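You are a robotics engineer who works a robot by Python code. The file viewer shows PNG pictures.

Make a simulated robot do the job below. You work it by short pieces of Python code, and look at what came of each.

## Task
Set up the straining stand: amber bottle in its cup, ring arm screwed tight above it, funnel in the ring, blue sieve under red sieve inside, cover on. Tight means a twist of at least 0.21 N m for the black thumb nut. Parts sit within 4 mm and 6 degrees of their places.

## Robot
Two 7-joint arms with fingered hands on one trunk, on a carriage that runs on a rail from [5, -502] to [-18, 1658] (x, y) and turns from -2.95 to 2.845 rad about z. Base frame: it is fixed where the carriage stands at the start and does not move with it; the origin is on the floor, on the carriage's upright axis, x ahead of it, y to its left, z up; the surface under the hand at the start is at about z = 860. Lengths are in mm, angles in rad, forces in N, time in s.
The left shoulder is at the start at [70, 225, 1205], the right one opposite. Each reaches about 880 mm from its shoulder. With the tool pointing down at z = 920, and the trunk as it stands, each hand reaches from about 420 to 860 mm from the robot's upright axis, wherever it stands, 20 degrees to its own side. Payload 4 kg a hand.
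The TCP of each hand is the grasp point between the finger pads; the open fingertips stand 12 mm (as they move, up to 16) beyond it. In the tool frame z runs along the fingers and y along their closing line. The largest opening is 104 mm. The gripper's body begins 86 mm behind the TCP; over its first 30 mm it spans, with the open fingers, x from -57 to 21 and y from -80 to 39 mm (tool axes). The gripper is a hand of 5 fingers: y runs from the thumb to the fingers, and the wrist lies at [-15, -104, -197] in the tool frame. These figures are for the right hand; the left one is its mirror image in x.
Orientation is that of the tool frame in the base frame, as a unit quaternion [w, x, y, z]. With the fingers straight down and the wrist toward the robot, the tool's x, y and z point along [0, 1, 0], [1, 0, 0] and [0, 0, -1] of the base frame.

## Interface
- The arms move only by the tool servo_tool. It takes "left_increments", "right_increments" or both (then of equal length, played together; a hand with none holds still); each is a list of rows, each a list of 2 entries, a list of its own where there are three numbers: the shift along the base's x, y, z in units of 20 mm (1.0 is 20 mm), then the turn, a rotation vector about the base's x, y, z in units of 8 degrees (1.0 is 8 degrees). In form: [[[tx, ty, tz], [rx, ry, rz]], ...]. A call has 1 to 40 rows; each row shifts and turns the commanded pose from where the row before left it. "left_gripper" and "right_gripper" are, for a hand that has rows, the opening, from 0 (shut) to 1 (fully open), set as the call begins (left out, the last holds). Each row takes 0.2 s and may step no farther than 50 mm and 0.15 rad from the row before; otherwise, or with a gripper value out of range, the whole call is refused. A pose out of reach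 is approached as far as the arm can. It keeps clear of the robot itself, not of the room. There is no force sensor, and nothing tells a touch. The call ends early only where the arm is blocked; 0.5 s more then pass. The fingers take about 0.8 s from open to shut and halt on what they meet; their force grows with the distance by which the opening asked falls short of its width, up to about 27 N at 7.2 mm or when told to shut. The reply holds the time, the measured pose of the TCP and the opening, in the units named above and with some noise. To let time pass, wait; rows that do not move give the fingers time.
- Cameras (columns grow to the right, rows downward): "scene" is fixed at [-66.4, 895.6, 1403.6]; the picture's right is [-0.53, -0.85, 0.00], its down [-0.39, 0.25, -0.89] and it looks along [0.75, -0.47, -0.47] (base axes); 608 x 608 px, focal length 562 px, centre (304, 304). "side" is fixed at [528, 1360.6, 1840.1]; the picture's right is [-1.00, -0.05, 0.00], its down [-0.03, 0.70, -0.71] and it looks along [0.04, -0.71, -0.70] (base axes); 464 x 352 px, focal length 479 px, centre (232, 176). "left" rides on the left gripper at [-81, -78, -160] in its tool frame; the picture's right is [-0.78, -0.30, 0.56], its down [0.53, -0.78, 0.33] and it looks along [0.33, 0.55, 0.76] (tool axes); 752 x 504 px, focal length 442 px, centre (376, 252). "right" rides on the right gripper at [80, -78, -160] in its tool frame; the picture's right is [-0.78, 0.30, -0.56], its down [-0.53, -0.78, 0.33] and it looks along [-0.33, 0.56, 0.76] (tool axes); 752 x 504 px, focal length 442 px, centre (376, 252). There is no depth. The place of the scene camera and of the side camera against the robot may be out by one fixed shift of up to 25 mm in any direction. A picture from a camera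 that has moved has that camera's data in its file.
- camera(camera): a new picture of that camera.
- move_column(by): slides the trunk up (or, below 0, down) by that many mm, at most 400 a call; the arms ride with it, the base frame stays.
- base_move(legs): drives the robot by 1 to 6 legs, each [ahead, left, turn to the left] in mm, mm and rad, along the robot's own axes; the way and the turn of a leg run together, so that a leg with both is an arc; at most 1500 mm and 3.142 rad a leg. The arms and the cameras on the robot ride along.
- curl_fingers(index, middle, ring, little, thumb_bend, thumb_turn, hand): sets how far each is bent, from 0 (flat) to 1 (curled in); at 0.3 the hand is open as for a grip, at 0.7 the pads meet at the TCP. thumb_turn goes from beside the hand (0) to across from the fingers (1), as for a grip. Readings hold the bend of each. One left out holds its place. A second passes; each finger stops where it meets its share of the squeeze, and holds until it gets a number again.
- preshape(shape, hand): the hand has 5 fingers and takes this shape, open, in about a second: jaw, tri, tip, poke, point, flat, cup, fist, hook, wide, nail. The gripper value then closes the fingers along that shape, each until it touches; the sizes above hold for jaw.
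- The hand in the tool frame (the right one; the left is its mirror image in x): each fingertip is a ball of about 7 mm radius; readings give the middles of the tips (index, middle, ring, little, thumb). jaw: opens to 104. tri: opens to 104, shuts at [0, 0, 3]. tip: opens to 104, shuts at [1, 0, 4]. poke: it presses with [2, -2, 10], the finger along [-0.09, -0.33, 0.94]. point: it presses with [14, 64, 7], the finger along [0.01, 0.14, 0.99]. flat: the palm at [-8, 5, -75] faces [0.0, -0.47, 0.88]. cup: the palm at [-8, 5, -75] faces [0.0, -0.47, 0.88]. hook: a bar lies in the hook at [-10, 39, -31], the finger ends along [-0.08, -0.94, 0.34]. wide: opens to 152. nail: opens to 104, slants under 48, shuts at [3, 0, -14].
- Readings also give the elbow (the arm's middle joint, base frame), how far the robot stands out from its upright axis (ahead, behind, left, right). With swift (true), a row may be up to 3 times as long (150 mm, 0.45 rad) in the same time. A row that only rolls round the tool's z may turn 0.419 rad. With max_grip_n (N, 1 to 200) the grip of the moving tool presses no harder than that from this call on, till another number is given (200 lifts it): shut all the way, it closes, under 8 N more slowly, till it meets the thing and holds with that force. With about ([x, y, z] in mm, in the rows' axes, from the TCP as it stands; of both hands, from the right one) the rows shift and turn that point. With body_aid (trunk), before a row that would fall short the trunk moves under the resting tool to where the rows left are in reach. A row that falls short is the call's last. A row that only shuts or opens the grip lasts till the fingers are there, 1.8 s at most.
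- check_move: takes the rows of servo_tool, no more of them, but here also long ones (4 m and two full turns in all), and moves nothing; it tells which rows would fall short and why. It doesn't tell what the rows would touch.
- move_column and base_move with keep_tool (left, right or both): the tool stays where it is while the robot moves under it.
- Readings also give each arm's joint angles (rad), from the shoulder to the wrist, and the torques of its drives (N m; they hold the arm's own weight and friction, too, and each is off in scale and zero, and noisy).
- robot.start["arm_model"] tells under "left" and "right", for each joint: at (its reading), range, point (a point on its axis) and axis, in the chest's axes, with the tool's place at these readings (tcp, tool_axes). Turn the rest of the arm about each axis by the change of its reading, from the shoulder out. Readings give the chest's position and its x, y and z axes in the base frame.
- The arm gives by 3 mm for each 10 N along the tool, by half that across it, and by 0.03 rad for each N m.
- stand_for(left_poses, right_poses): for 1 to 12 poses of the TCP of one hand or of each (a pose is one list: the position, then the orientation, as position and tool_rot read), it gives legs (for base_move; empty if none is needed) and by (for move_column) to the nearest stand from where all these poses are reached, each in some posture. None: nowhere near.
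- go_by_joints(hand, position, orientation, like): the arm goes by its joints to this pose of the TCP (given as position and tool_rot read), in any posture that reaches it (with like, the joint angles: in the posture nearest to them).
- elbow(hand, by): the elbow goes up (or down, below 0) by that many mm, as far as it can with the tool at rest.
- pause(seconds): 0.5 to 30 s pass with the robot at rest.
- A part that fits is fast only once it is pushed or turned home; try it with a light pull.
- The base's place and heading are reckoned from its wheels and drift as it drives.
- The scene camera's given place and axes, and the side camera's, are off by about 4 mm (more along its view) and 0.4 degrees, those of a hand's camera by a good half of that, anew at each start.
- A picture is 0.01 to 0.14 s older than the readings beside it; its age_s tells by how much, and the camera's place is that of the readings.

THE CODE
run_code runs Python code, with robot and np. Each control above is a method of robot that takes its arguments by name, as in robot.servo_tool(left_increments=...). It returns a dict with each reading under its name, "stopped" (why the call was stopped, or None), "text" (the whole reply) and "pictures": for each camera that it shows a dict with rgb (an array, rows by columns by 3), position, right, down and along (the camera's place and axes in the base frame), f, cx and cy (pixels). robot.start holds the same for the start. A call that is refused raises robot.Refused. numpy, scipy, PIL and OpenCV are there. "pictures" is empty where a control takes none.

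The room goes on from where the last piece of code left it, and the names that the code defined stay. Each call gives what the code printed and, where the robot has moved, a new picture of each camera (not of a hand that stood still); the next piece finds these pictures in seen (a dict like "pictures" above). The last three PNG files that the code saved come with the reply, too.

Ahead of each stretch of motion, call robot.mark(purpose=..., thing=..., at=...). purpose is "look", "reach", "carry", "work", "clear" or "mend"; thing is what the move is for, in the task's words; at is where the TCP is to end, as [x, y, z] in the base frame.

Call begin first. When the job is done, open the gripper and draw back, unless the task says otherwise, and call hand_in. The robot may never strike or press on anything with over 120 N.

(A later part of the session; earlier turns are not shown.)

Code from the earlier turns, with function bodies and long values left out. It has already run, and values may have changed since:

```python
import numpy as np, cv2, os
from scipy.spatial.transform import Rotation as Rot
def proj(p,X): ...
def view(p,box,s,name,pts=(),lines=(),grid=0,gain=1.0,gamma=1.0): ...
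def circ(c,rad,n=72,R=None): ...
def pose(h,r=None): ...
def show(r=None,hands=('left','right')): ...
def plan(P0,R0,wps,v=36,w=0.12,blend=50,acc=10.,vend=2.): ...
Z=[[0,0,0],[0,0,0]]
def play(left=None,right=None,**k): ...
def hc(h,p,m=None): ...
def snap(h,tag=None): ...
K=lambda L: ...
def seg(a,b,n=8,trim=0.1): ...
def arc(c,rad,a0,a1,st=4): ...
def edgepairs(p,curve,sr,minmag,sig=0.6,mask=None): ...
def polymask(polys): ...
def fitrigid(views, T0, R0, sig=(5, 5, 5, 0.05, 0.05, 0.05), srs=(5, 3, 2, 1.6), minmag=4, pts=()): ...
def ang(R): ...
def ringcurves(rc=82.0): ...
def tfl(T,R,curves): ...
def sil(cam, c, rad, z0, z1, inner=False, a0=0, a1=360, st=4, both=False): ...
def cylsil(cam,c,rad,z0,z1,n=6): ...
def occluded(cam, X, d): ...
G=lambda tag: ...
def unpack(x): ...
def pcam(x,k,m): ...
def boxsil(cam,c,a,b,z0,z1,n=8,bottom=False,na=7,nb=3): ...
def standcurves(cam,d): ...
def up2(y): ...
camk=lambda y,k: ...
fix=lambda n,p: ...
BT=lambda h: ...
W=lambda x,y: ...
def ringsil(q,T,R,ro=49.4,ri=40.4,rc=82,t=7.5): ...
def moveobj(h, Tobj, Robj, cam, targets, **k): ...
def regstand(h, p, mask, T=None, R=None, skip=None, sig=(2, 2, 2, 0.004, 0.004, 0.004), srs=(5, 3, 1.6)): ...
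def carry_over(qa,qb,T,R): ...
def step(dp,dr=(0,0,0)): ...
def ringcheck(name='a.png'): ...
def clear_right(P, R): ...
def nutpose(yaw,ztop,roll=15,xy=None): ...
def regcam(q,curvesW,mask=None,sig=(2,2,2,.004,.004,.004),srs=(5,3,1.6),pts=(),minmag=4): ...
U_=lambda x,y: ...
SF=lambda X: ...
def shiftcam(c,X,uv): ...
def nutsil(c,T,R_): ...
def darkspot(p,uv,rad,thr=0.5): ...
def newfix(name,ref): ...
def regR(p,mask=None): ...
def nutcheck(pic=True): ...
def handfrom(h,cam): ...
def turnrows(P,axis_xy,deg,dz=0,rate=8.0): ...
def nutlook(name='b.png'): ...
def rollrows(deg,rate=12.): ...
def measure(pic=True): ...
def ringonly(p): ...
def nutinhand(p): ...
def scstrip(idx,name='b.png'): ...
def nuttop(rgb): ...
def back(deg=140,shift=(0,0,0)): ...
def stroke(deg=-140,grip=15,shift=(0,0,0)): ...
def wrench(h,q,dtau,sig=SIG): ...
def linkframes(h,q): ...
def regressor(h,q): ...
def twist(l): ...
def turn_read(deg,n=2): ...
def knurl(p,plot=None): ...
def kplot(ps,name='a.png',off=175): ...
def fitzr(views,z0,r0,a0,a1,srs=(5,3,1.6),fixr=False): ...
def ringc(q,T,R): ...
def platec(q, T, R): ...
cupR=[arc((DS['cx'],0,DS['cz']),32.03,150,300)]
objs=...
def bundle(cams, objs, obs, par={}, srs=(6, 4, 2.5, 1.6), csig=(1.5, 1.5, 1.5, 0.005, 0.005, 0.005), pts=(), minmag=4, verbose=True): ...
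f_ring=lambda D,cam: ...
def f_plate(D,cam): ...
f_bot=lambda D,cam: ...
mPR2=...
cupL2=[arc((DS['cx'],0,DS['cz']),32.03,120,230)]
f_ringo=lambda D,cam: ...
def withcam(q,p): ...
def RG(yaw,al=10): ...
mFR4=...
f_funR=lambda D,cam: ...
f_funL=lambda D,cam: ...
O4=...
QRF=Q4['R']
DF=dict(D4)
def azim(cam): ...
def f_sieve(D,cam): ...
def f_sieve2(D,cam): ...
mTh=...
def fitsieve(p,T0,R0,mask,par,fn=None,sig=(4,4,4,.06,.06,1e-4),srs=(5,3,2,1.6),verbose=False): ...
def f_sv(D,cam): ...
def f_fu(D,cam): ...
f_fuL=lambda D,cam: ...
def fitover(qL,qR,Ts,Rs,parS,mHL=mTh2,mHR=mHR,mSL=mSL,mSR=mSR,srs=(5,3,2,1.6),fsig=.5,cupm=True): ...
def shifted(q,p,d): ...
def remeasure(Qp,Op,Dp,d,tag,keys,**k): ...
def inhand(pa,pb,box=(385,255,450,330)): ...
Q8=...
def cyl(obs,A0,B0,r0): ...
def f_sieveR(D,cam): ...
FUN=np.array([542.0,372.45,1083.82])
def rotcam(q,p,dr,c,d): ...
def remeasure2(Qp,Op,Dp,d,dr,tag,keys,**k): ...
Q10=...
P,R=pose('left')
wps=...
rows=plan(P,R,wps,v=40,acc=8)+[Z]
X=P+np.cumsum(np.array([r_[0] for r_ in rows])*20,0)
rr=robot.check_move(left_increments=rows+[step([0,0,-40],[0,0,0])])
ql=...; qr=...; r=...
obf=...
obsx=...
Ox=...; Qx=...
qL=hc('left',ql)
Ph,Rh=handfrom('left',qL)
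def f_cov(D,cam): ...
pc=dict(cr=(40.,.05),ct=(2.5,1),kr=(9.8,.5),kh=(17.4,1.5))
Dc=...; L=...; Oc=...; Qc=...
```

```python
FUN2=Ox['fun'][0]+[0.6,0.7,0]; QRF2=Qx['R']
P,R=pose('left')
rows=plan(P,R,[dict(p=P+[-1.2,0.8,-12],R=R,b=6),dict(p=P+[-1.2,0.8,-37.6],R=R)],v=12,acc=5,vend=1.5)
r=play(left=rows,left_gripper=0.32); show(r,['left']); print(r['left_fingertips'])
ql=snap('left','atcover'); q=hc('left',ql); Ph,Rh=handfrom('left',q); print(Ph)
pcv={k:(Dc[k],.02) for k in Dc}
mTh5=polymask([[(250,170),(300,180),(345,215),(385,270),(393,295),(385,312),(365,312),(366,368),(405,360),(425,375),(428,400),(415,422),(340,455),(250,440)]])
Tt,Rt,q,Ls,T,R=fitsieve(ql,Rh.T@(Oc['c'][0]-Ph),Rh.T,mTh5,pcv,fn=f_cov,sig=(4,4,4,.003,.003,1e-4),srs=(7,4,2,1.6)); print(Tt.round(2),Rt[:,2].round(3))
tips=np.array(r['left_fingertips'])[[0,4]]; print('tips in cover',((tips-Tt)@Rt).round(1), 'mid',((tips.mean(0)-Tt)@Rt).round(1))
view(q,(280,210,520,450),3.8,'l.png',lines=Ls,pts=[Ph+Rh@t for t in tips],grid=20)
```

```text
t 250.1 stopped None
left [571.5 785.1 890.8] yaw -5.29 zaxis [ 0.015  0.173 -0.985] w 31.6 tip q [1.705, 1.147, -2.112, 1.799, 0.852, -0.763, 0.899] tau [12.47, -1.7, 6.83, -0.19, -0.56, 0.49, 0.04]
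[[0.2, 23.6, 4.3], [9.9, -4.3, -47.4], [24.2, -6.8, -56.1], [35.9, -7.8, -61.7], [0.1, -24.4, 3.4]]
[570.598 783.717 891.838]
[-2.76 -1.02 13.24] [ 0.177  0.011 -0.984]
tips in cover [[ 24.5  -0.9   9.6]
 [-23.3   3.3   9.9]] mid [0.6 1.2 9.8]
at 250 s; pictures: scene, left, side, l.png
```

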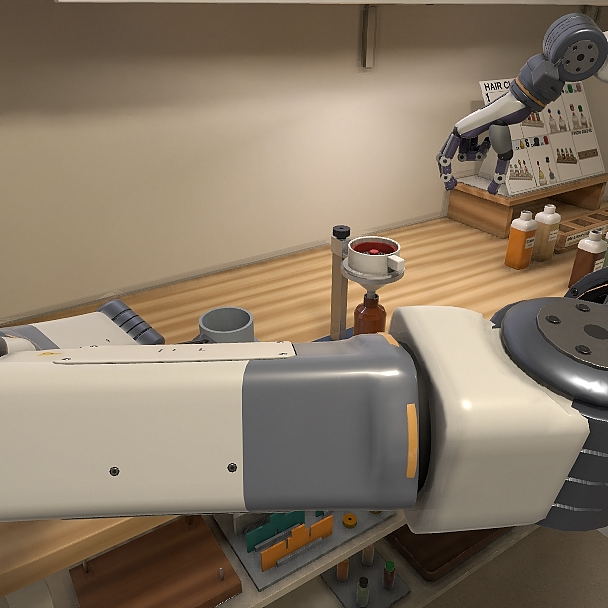

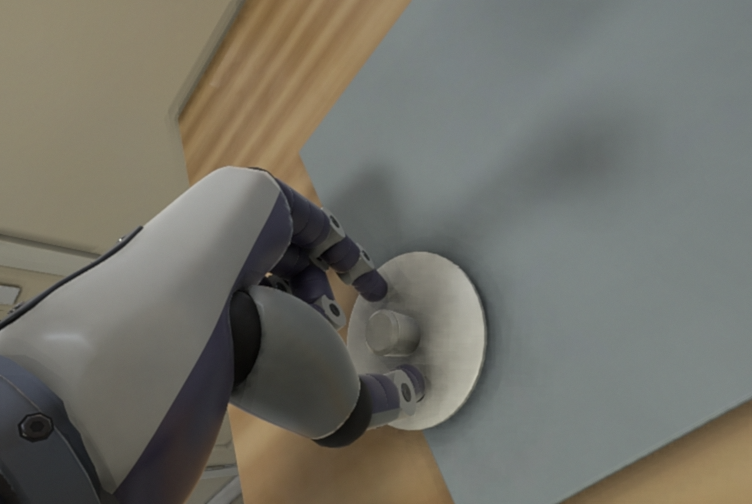

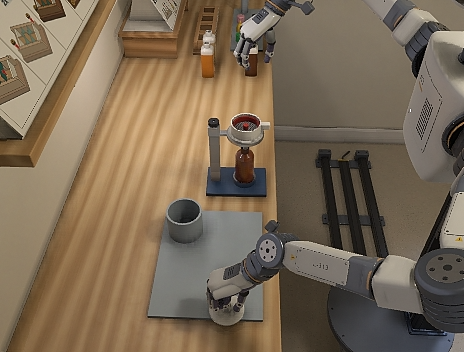

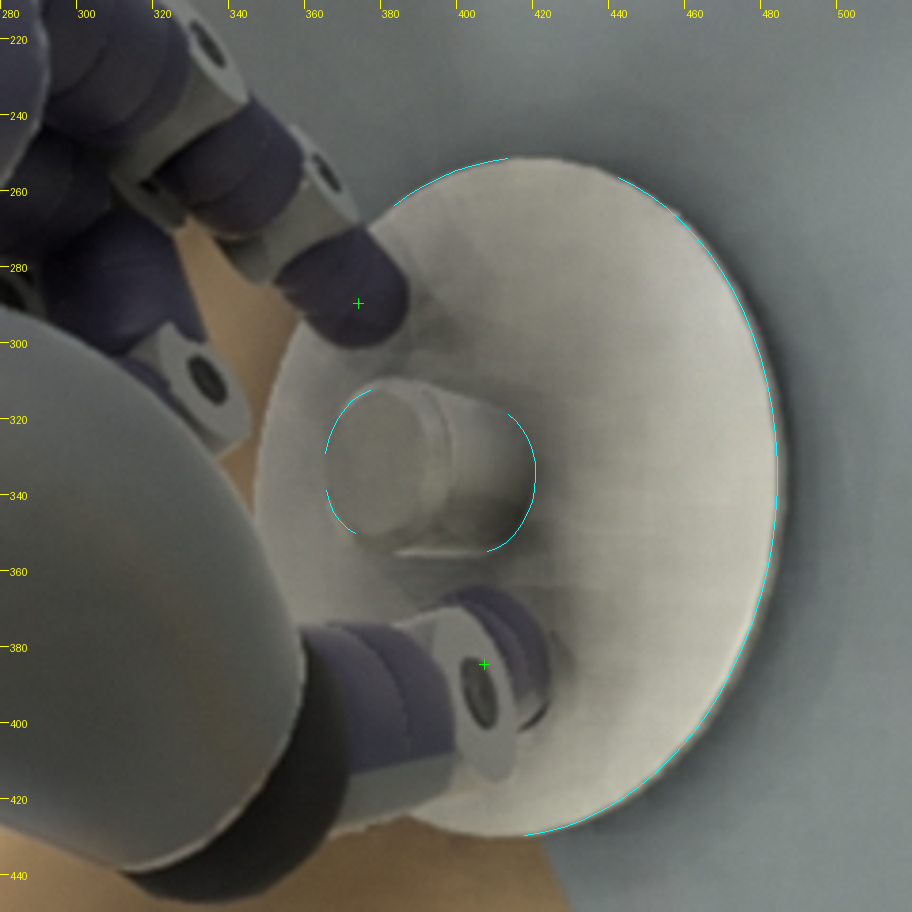

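```python
r=play(left=[step([0,-0.8,1.3],[0,0,0]),Z,Z],left_gripper=0.0,max_grip_n=12); show(r,['left']); print(r['left_fingertips'])
ql=snap('left','gripcover')
mTh6=polymask([[(250,170),(300,180),(350,225),(392,285),(398,305),(385,318),(362,318),(362,355),(402,345),(422,360),(424,385),(412,405),(340,445),(250,440)]])
Tt,Rt,q,Ls,T,R=fitsieve(ql,Tt+[0.5,0,1.2],Rt,mTh6,pcv,fn=f_cov,sig=(4,4,4,.02,.02,1e-4),srs=(6,4,2,1.6)); print(Tt.round(2),Rt[:,2].round(3))
tips=np.array(r['left_fingertips'])[[0,4]]; tc=(tips-Tt)@Rt; print('tips in cover',tc.round(1))
view(q,(280,210,520,450),3.8,'a.png',lines=Ls,grid=20)
if np.linalg.norm(tc[0]-tc[1])<33 and np.linalg.norm(tc.mean(0)[:2])<3:
    robot.mark(purpose='carry',thing='cover',at=[542.5,371.5,1102])
    r=play(left=[step([0,0,3],[0,0,0]),step([0,0,6],[0,0,0]),step([0,0,7],[0,0,0])]); show(r,['left']); print(r['left_fingertips'])
    ql=snap('left','liftcover')
    Tt2,Rt2,q,Ls,T,R=fitsieve(ql,Tt,Rt,mTh6,pcv,fn=f_cov,srs=(6,4,2,1.6)); print(Tt2.round(2),Rt2[:,2].round(3),R[:,2].round(3))
    view(q,(280,210,520,450),3.8,'l.png',lines=Ls,grid=20)
```

```text
t 251.2 stopped None
left [571.1 783.5 894.9] yaw -5.29 zaxis [ 0.015  0.173 -0.985] w 14.1 tip q [1.709, 1.147, -2.11, 1.799, 0.859, -0.766, 0.894] tau [12.81, -1.24, 6.55, -0.1, -0.66, 0.51, 0.06]
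[[0.2, 14.7, 4.1], [8.7, -3.9, -47.0], [24.2, -6.8, -56.1], [35.9, -7.8, -61.7], [0.1, -14.7, 2.2]]
[-2.77  1.46 15.45] [ 0.174  0.011 -0.985]
tips in cover [[ 13.1  -0.3  11.8]
 [-16.2   2.   13.4]]
t 252.3 stopped None
left [570.2 783.6 909.4] yaw -5.29 zaxis [ 0.015  0.173 -0.985] w 14.5 tip q [1.738, 1.161, -2.098, 1.819, 0.895, -0.796, 0.86] tau [12.87, -1.97, 6.83, -0.33, -0.55, 0.45, -0.03]
[[-0.7, 13.0, 4.0], [8.2, -2.5, -56.4], [25.2, -6.8, -64.7], [35.6, -7.4, -68.9], [-0.2, -13.7, 3.2]]
[-3.63  0.38 13.57] [ 0.133  0.023 -0.991] [ 0.017 -0.043  0.999]
at 252 s; pictures: scene, left, side, a.png, l.png
```

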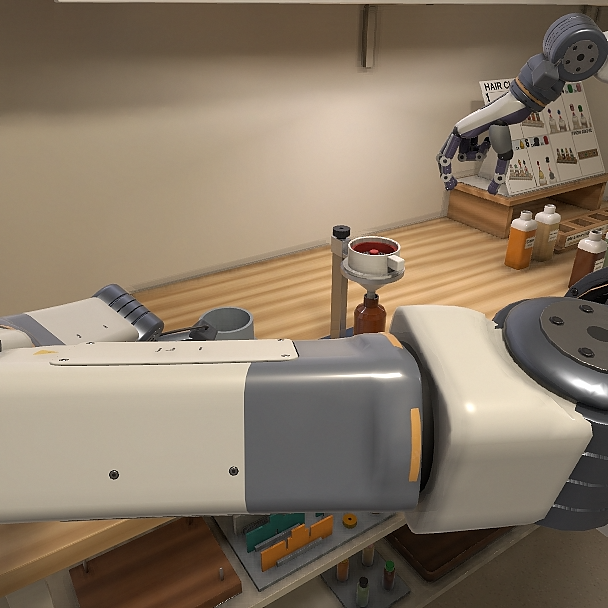

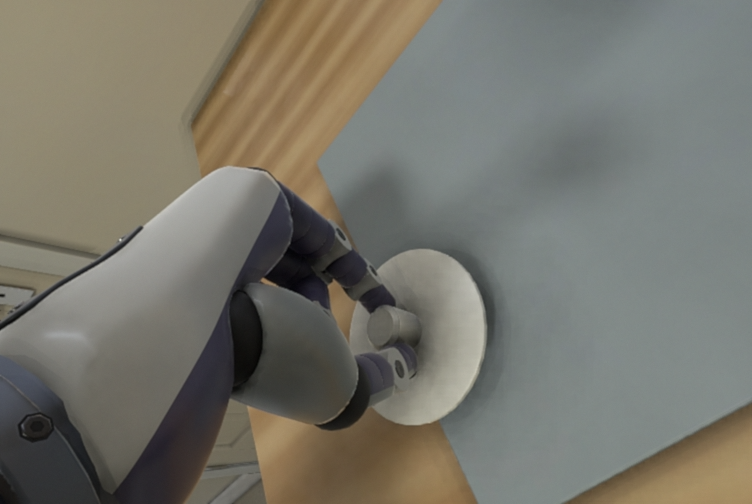

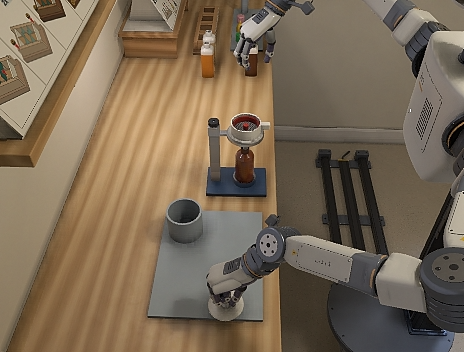

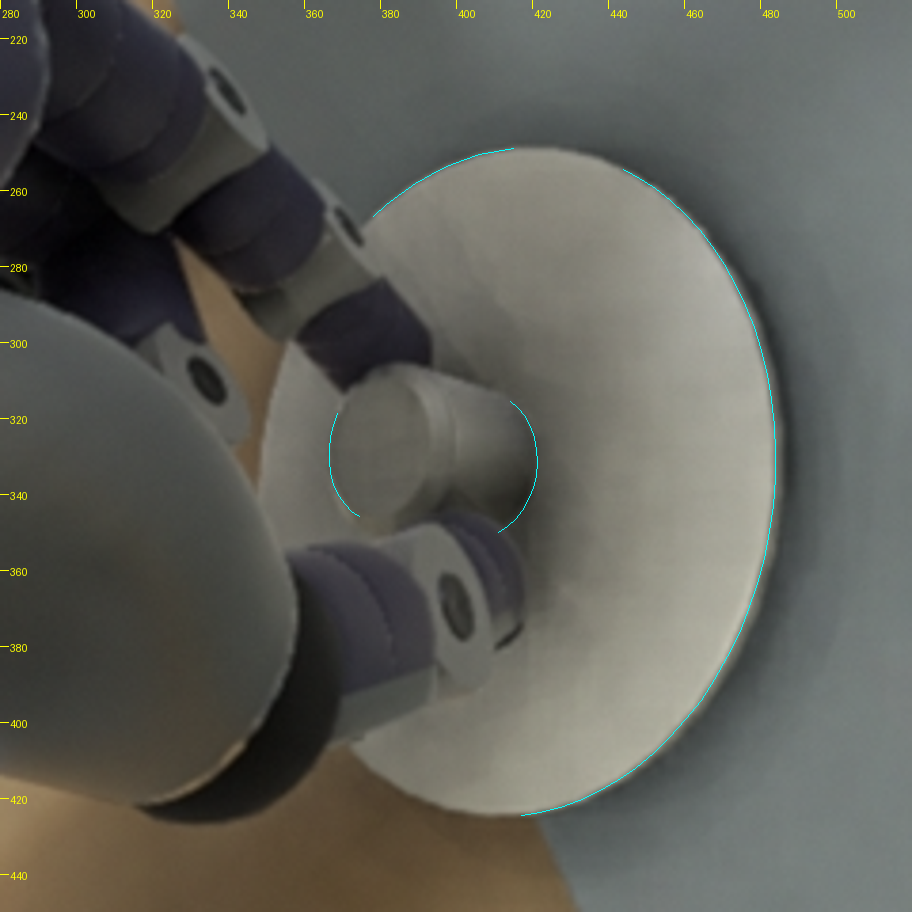

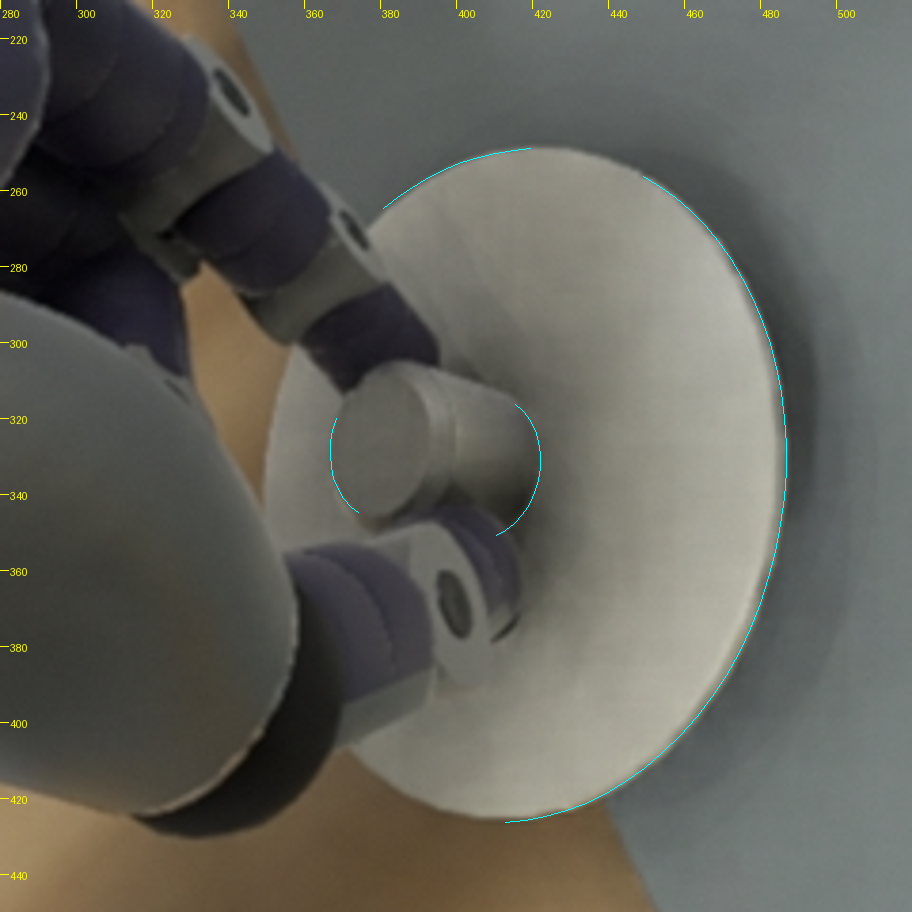

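```python
P,R=pose('left')
wps=[dict(p=[569,772,1030],R=RG(-5),b=75),dict(p=[547,460,1165],R=RG(-45),b=60),dict(p=[542,373,1160],R=RG(-45),b=22,v=26),dict(p=[542,371.5,1117],R=RG(-45),v=14)]
rows=plan(P,R,wps,v=34,acc=7)+[Z]; X=P+np.cumsum(np.array([r_[0] for r_ in rows])*20,0); print(X.round(0)[-13:])
r=play(left=rows); show(r,['left']); print(r['left_fingertips'])
ql=snap('left','overcov'); qr=snap('right','overcovR'); qd=snap('side','overcovD')
view(ql,(320,220,580,460),3.6,'l.png',grid=20,gamma=1); view(qr,(60,0,280,200),4.2,'r.png',grid=20,gamma=.9); view(qd,(205,85,285,155),10,'s.png',gamma=1)
```

```text
[[ 555.  570. 1117.]
 [ 553.  540. 1130.]
 [ 550.  509. 1144.]
 [ 548.  479. 1154.]
 [ 547.  453. 1160.]
 [ 545.  427. 1163.]
 [ 544.  402. 1162.]
 [ 543.  383. 1158.]
 [ 542.  374. 1148.]
 [ 542.  372. 1134.]
 [ 542.  372. 1122.]
 [ 542.  372. 1117.]
 [ 542.  372. 1117.]]
t 257.2 stopped None
left [ 541.3  372.2 1118.4] yaw -44.38 zaxis [ 0.124  0.128 -0.984] w 14.6 tip q [2.032, 0.363, -1.799, 1.768, 1.442, -1.004, 0.681] tau [16.49, 1.54, 6.86, -2.76, -0.66, 0.72, 0.03]
[[-0.7, 13.0, 4.0], [8.0, -2.0, -58.6], [24.8, -5.4, -64.7], [36.1, -5.9, -69.7], [-0.7, -13.9, 2.8]]
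at 257 s; pictures: scene, left, side, l.png, r.png, s.png
```

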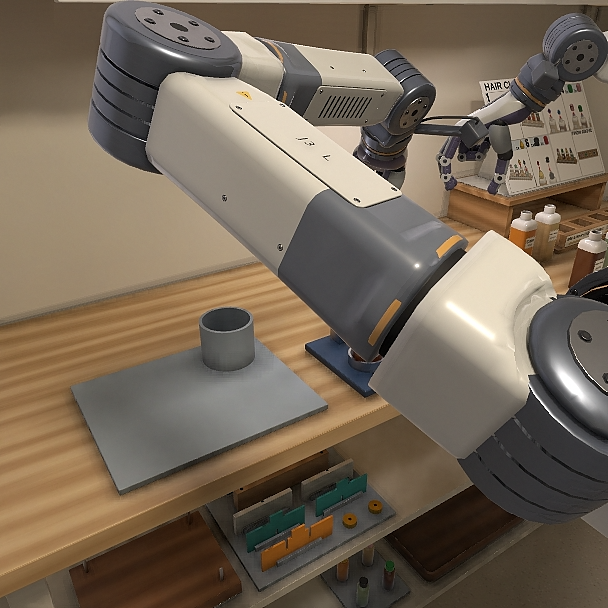

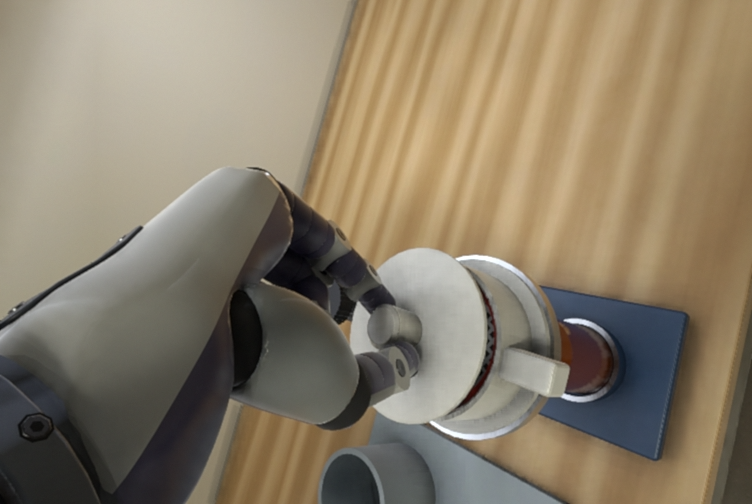

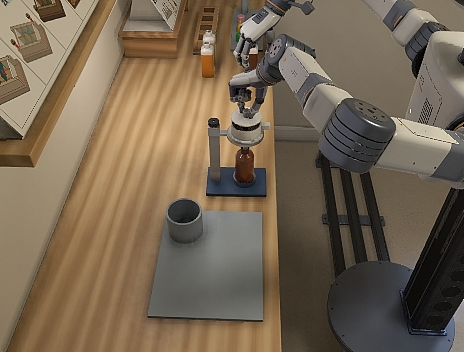

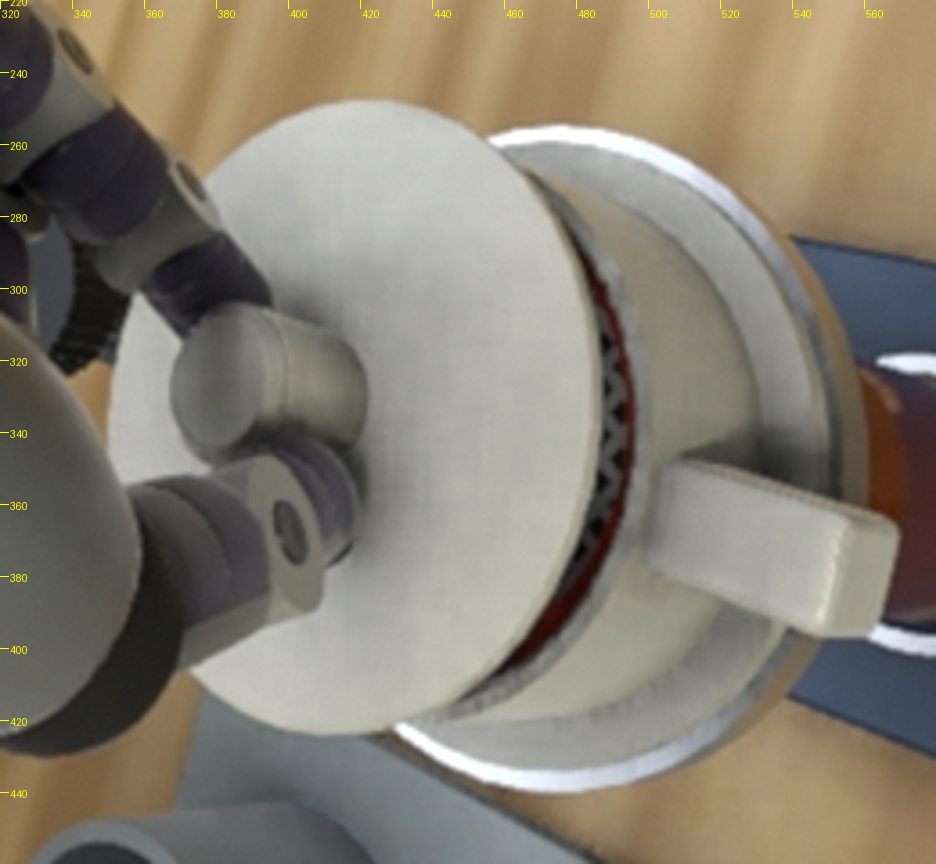

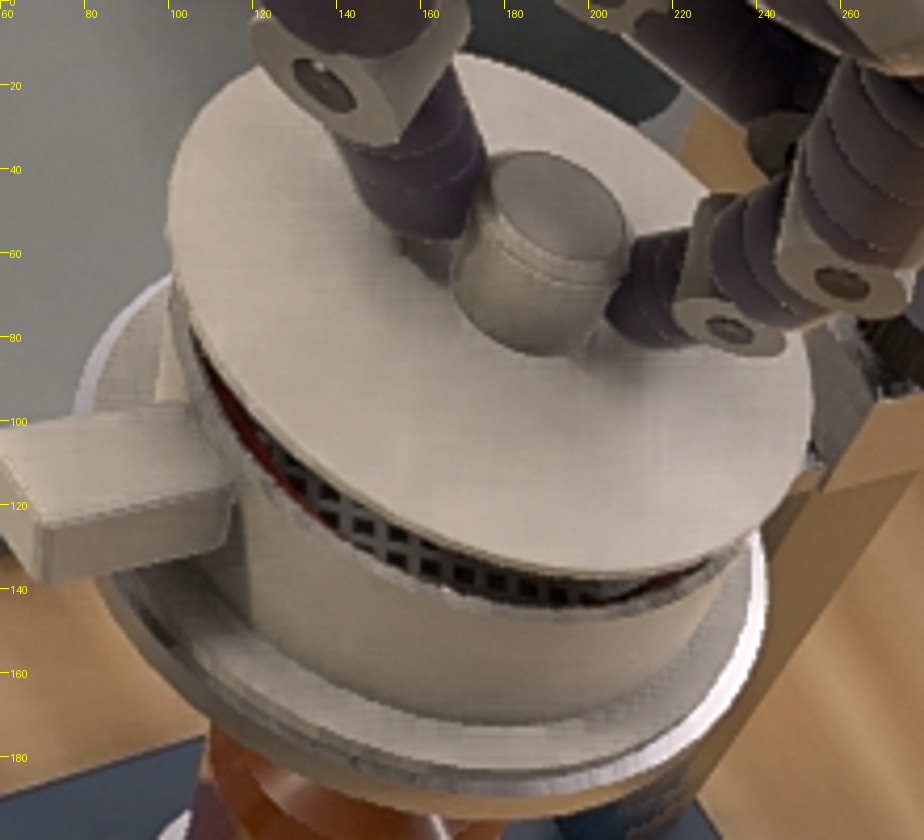

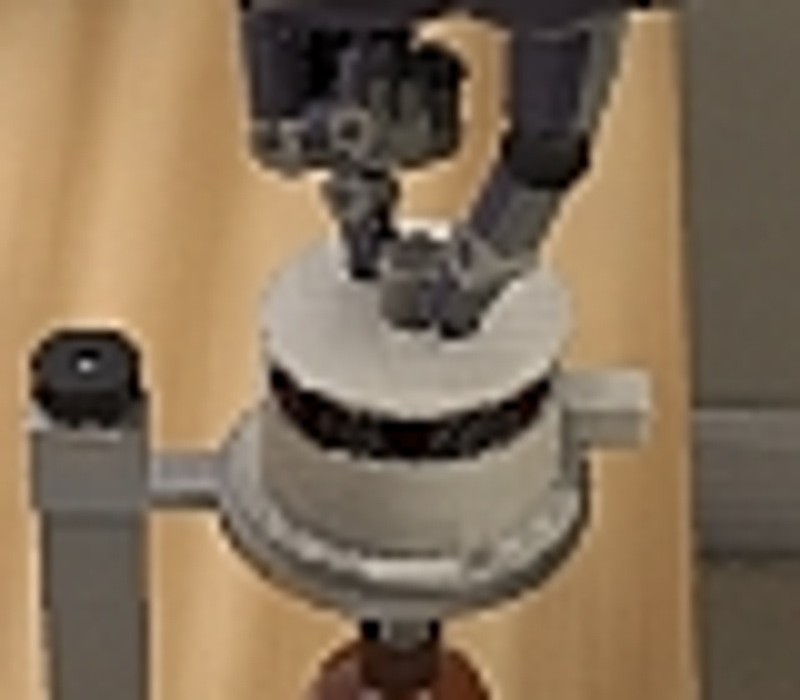

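```python
qL=hc('left',ql); qR=withcam(QRF,qr); Ph,Rh=handfrom('left',qL)
mHRc=polymask([[(116,0),(118,20),(140,40),(152,60),(172,60),(178,35),(172,10),(175,0)],[(190,0),(235,30),(240,44),(224,44),(222,52),(208,52),(202,80),(250,88),(256,78),(280,78),(280,0)]])
mCR=polymask([[(98,60),(100,30),(120,10),(170,8),(230,40),(256,85),(254,110),(236,132),(205,140),(170,136),(130,113),(105,82)]])
mCL=polymask([[(280,190),(380,262),(420,244),(455,256),(480,290),(490,330),(484,372),(460,408),(420,427),(385,422),(330,432),(280,430)]])
mTabL2=polymask([[(497,342),(573,360),(570,400),(545,400),(495,378)]])
def f_cv(D,cam):
    a=azim(cam)
    return [arc((0,0,0),D['cr'],a+96,a+264),arc((0,0,-D['ct']),D['cr'],a-80,a+80),arc((0,0,0),D['kr'],a-60,a+60,10),arc((0,0,D['kh']),D['kr']-.6,a+110,a+250,10)]
def fitcov(qL,qR,Ts,Rs,parS,mCR=mCR,mCL=mCL,mHRc=mHRc,srs=(5,3,2,1.6),rim=True):
    par=dict(x0=(-143.5,.01),pyn=(DF['pyn'],.05),ro=(DF['ro'],.05),fi=(36.35,.05),fb=(DF['fb'],.05),fr=(DF['fr'],.05),**parS)
    ob=dict(stand=objs['stand'],ring=(O4['ring'][0],O4['ring'][1],(.2,.2,.2,.001,.001,1e-4)),fun=(FUN2,np.eye(3),(.5,.5,.1,.002,.002,1e-4)),s=(Ts,Rs,(5,5,5,.08,.08,1e-4)))
    mP=mCL|mTabL2|polymask([[(430,235),(520,250),(565,320),(552,400),(505,442),(420,445)]])
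    obs=[('R','stand',f_plate,mPR2|mFR4),('L','stand',f_plate,mP),('R','stand',lambda D,c:cupR,None),('L','stand',lambda D,c:cupL2,mP),('R','ring',f_ringo,mFR4),('L','ring',lambda D,c:sil(c,(0,0),D['ro'],0,7,False,110,260),mCL|mTabL2),
         ('R','s',f_cv,mHRc),('L','s',f_cv,mTh6)]
    if rim: obs+=[('R','fun',lambda D,c:[arc((0,0,0),D['fi'],azim(c)-50,azim(c)+50)],mCR),('L','fun',lambda D,c:[arc((0,0,0),D['fi'],azim(c)-50,azim(c)+50)],mCL)]
    return bundle(dict(R=qR,L=qL),ob,obs,par,srs=srs,csig=dict(R=(.3,.3,.3,.001,.001,.001),L=(1.5,1.5,2,.005,.005,.005)),minmag=3)
T0=Ph+Rh@np.array([-3.3,1.2,14.5]); R0=Rh@Rt
Q11,O11,D11,L=fitcov(qL,qR,T0,R0,dict(cr=(40,.6),ct=(2,1),kr=(9.5,.6),kh=(17.5,1)),srs=(6,4,3,2,1.6))
T,R=O11['s']; print('cover top centre - funnel rim',T-O11['fun'][0],'plug',T+R@[0,0,-7]-O11['fun'][0])
view(Q11['L'],(320,220,580,450),3.6,'l.png',lines=L['L'],grid=20); view(Q11['R'],(60,0,280,200),4.2,'r.png',lines=L['R'],grid=20)
```

```text
cam R [ 0.32  0.21 -0.1 ] [-0.01 -0.02 -0.01]
cam L [-0.22  0.59 -1.61] [ 0.02  0.09 -0.26]
stand [ 624.38  371.28 1042.46] axis [ 0. -0.  1.] sd [0.01 0.01 0.01] [0. 0.]
ring [ 543.66  371.23 1041.65] axis [-0.003  0.     1.   ] sd [0.15 0.16 0.18] [0.06 0.07]
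fun [ 542.47  370.96 1083.78] axis [-0. -0.  1.] sd [0.18 0.2  0.1 ] [0.12 0.11]
s [ 541.18  369.99 1101.9 ] axis [ 0.025 -0.007  1.   ] sd [0.25 0.23 0.34] [0.18 0.29]
{'x0': (-143.5, 0.01), 'pyn': (-53.21, 0.05), 'ro': (48.68, 0.06), 'fi': (36.35, 0.05), 'fb': (-33.82, 0.05), 'fr': (45.45, 0.05), 'cr': (39.49, 0.1), 'ct': (3.0, 0.38), 'kr': (8.68, 0.15), 'kh': (18.17, 0.38)}
[('R', 'stand', 38, 0.1), ('L', 'stand', 29, 0.16), ('R', 'stand', 37, 0.01), ('L', 'stand', 27, 0.03), ('R', 'ring', 42, 0.19), ('L', 'ring', 28, 0.19), ('R', 's', 84, 0.19), ('L', 's', 69, 0.2), ('R', 'fun', 25, 0.2), ('L', 'fun', 25, 0.15)] []
cover top centre - funnel rim [-1.287 -0.969 18.116] plug [-1.465 -0.919 11.119]
at 257 s; pictures: l.png, r.png
```

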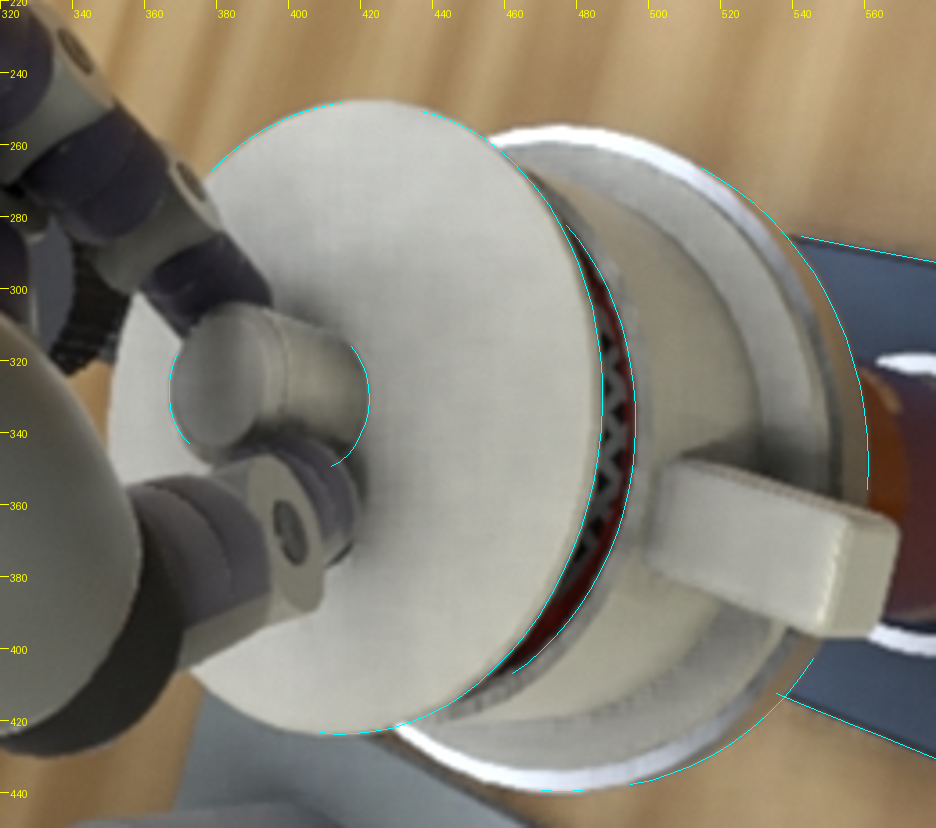

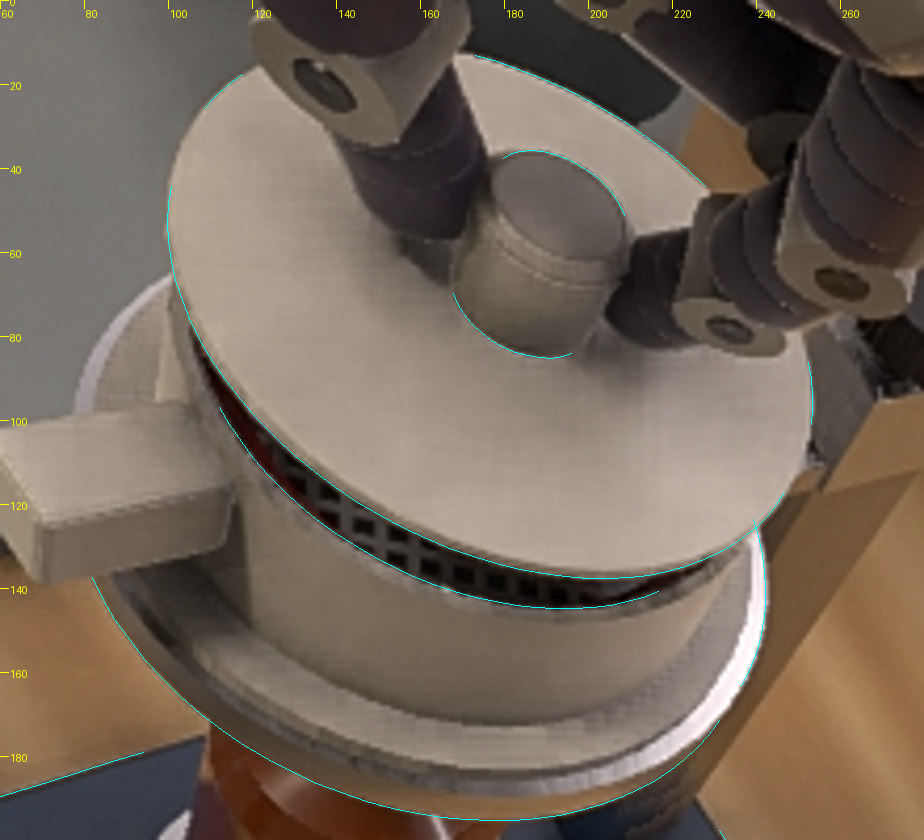

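```python
dr=np.array([-0.007,-0.025,0]); d=np.array([0.9,1.1,-8.0])
r=play(left=[step(d*.55,np.degrees(dr)*.6),step(d*.45,np.degrees(dr)*.4)]); show(r,['left'])
ql=snap('left','overcov2'); qr=snap('right','overcov2R')
T0,R0=O11['s']; c=T0+[0,0,15.5]; Rr=Rot.from_rotvec(dr).as_matrix(); T1=c+Rr@(T0-c)+d
du=np.round(proj(QRF,T1)-proj(QRF,T0)).astype(int); print(du)
Q12,O12,D12,L=fitcov(rotcam(Q11['L'],ql,dr,c,d),withcam(QRF,qr),T1,Rr@R0,{k:(D11[k],.02) for k in('cr','ct','kr','kh')},mHRc=np.roll(mHRc,(du[1],du[0]),(0,1))|np.roll(mHRc,(du[1]//2,du[0]),(0,1)),srs=(4,3,2,1.6),rim=False)
T,R=O12['s']; F=O11['fun'][0]; print('cover top centre - funnel rim',T-F,'plug',T+R@[0,0,-7]-F)
view(Q12['L'],(320,220,580,450),3.6,'l.png',lines=L['L']+[arc(F,38.6,110,250)],grid=20); view(Q12['R'],(60,0,280,200),4.2,'r.png',lines=L['R']+[arc(F,38.6,150,300)],grid=20)
```

```text
t 258.1 stopped None
left [ 542.   370.6 1110.5] yaw -44.88 zaxis [ 0.145  0.112 -0.983] w 14.6 tip q [2.03, 0.374, -1.826, 1.794, 1.398, -0.963, 0.712] tau [16.32, 0.69, 6.94, -3.19, -0.49, 0.45, -0.05]
[-2  7]
cam R [ 0.16  0.03 -0.19] [-0.02 -0.02 -0.01]
cam L [0.7  1.9  0.42] [-0.45  0.26 -0.38]
stand [ 624.38  371.28 1042.45] axis [ 0. -0.  1.] sd [0.01 0.01 0.01] [0. 0.]
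ring [ 543.67  371.36 1041.62] axis [-0.003  0.     1.   ] sd [0.15 0.15 0.19] [0.06 0.07]
fun [ 542.55  371.48 1083.81] axis [-0.  0.  1.] sd [0.5 0.5 0.1] [0.11 0.11]
s [ 542.77  370.79 1093.42] axis [0.003 0.007 1.   ] sd [0.2  0.2  0.29] [0.17 0.19]
{'x0': (-143.5, 0.01), 'pyn': (-53.21, 0.05), 'ro': (48.7, 0.07), 'fi': (36.35, 0.05), 'fb': (-33.82, 0.05), 'fr': (45.45, 0.05), 'cr': (39.49, 0.02), 'ct': (3.0, 0.02), 'kr': (8.68, 0.02), 'kh': (18.17, 0.02)}
[('R', 'stand', 38, 0.01), ('L', 'stand', 30, 0.18), ('R', 'stand', 37, 0.01), ('L', 'stand', 27, 0.01), ('R', 'ring', 42, 0.19), ('L', 'ring', 29, 0.18), ('R', 's', 81, 0.2), ('L', 's', 70, 0.2)] []
cover top centre - funnel rim [ 0.303 -0.166  9.638] plug [ 0.28  -0.214  2.638]
at 258 s; pictures: scene, left, side, l.png, r.png
```

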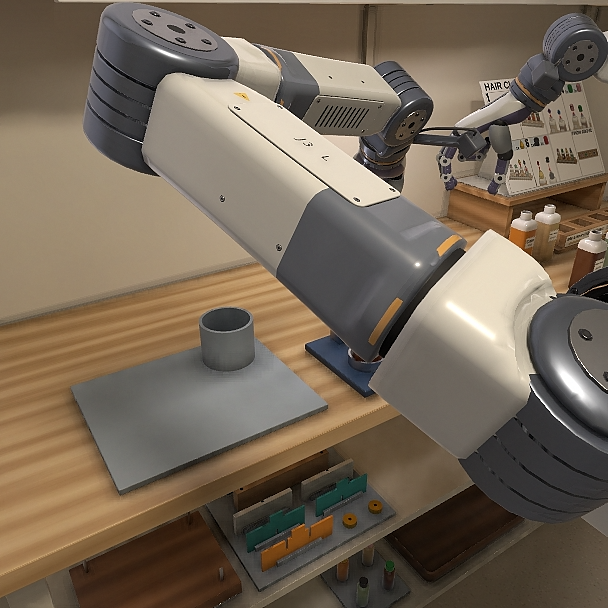

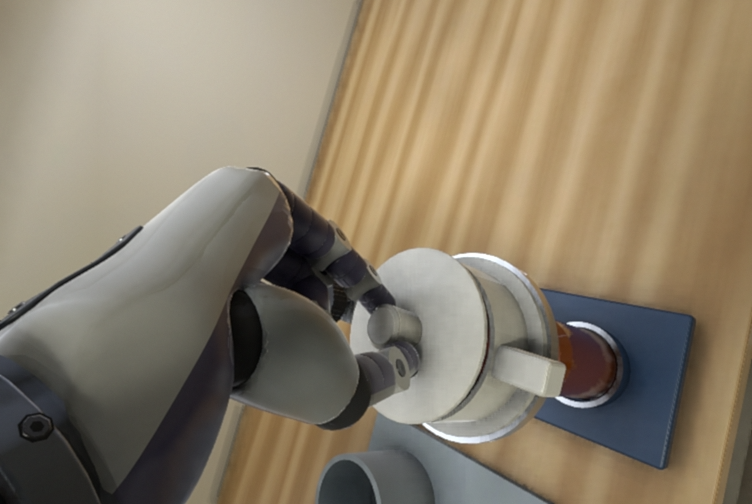

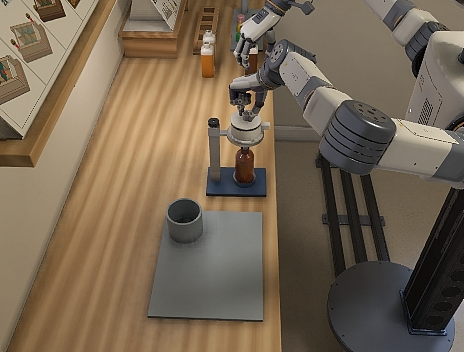

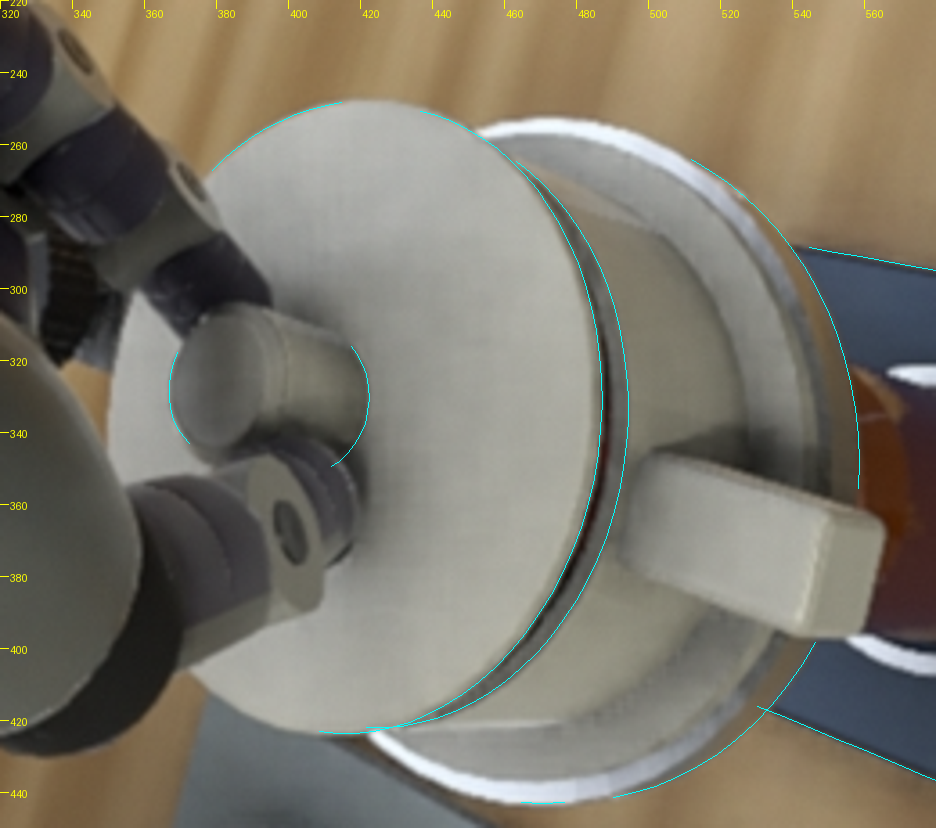

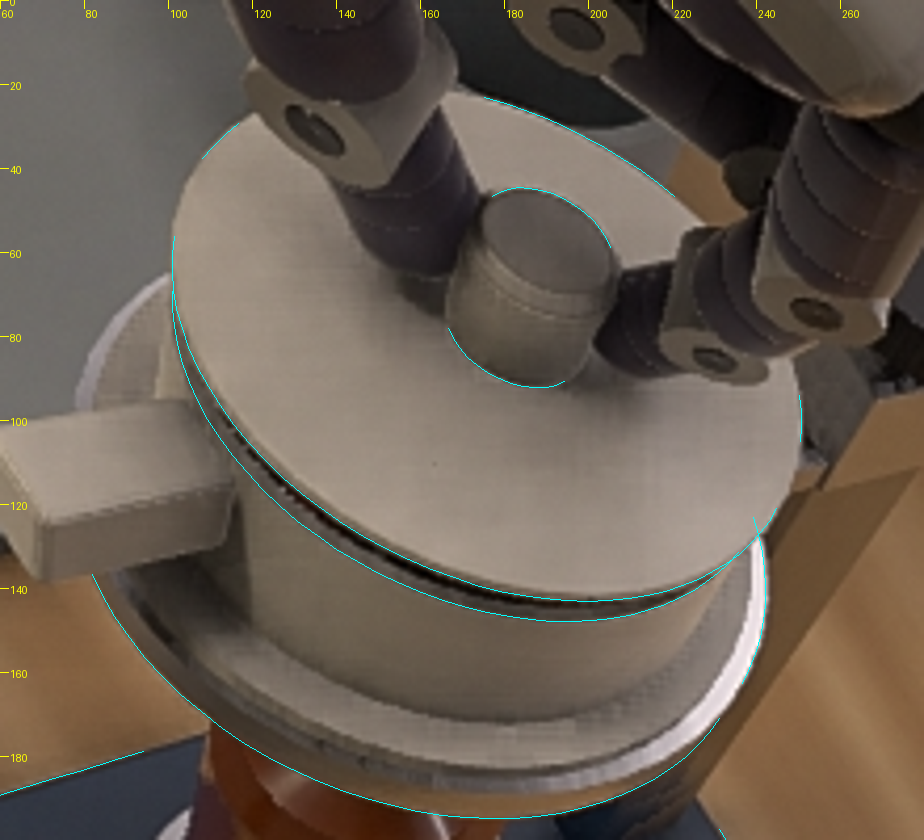

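```python
d=np.array([-0.4,0,-8.2])
r=play(left=[step([-0.4,0,-2.4],[0,0,0]),step([0,0,-2.4],[0,0,0]),step([0,0,-2.0],[0,0,0]),step([0,0,-1.4],[0,0,0])]); show(r,['left']); print(r['left_fingertips'])
ql=snap('left','oncov'); qr=snap('right','oncovR'); qd=snap('side')
T0,R0=O12['s']; T1=T0+[-0.3,0,-6.6]
du=np.round(proj(QRF,T1)-proj(QRF,O11['s'][0])).astype(int)
Q13,O13,D13,L=fitcov(shifted(Q12['L'],ql,np.array([-0.4,0,-7.])),withcam(QRF,qr),T1,R0,{k:(D11[k],.02) for k in('cr','ct','kr','kh')},mHRc=np.roll(mHRc,(du[1],du[0]),(0,1))|np.roll(mHRc,(du[1]//2,du[0]),(0,1)),srs=(4,3,2,1.6),rim=False)
T,R=O13['s']; print('cover top centre - funnel rim',T-F)
view(Q13['L'],(320,220,580,450),3.6,'l.png',lines=L['L'],grid=20); view(Q13['R'],(60,0,280,200),4.2,'r.png',lines=L['R'],grid=20); view(qd,(205,85,285,155),10,'s.png',gamma=1)
```

```text
t 259.3 stopped None
left [ 541.9  370.8 1103. ] yaw -44.83 zaxis [ 0.15   0.121 -0.981] w 14.7 tip q [2.019, 0.37, -1.834, 1.805, 1.37, -0.962, 0.731] tau [14.96, 0.14, 6.3, -2.97, -0.49, 0.43, -0.07]
[[-0.7, 13.0, 4.0], [8.0, -2.0, -58.6], [24.8, -5.4, -64.7], [36.1, -5.9, -69.7], [-0.7, -13.9, 2.8]]
cam R [ 0.04 -0.03  0.04] [ 0.   -0.01 -0.01]
cam L [-1.81  0.04 -1.2 ] [ 0.25 -0.4  -0.06]
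stand [ 624.38  371.28 1042.46] axis [0. 0. 1.] sd [0.01 0.01 0.01] [0. 0.]
ring [ 543.8   371.64 1041.43] axis [-0.003  0.     1.   ] sd [0.15 0.14 0.31] [0.06 0.07]
fun [ 542.55  371.48 1083.81] axis [0. 0. 1.] sd [0.5 0.5 0.1] [0.11 0.11]
s [ 542.6   371.3  1085.54] axis [0.022 0.012 1.   ] sd [0.2  0.18 0.31] [0.22 0.24]
{'x0': (-143.5, 0.01), 'pyn': (-53.21, 0.05), 'ro': (48.91, 0.1), 'fi': (36.35, 0.05), 'fb': (-33.82, 0.05), 'fr': (45.45, 0.05), 'cr': (39.48, 0.02), 'ct': (2.92, 0.18), 'kr': (8.69, 0.02), 'kh': (18.15, 0.04)}
[('R', 'stand', 38, 0.01), ('L', 'stand', 29, 0.21), ('R', 'stand', 37, 0.01), ('L', 'stand', 27, 0.18), ('R', 'ring', 42, 0.2), ('L', 'ring', 29, 0.18), ('R', 's', 80, 0.38), ('L', 's', 70, 0.22)] []
cover top centre - funnel rim [0.124 0.344 1.753]
at 259 s; pictures: scene, left, side, l.png, r.png, s.png
```

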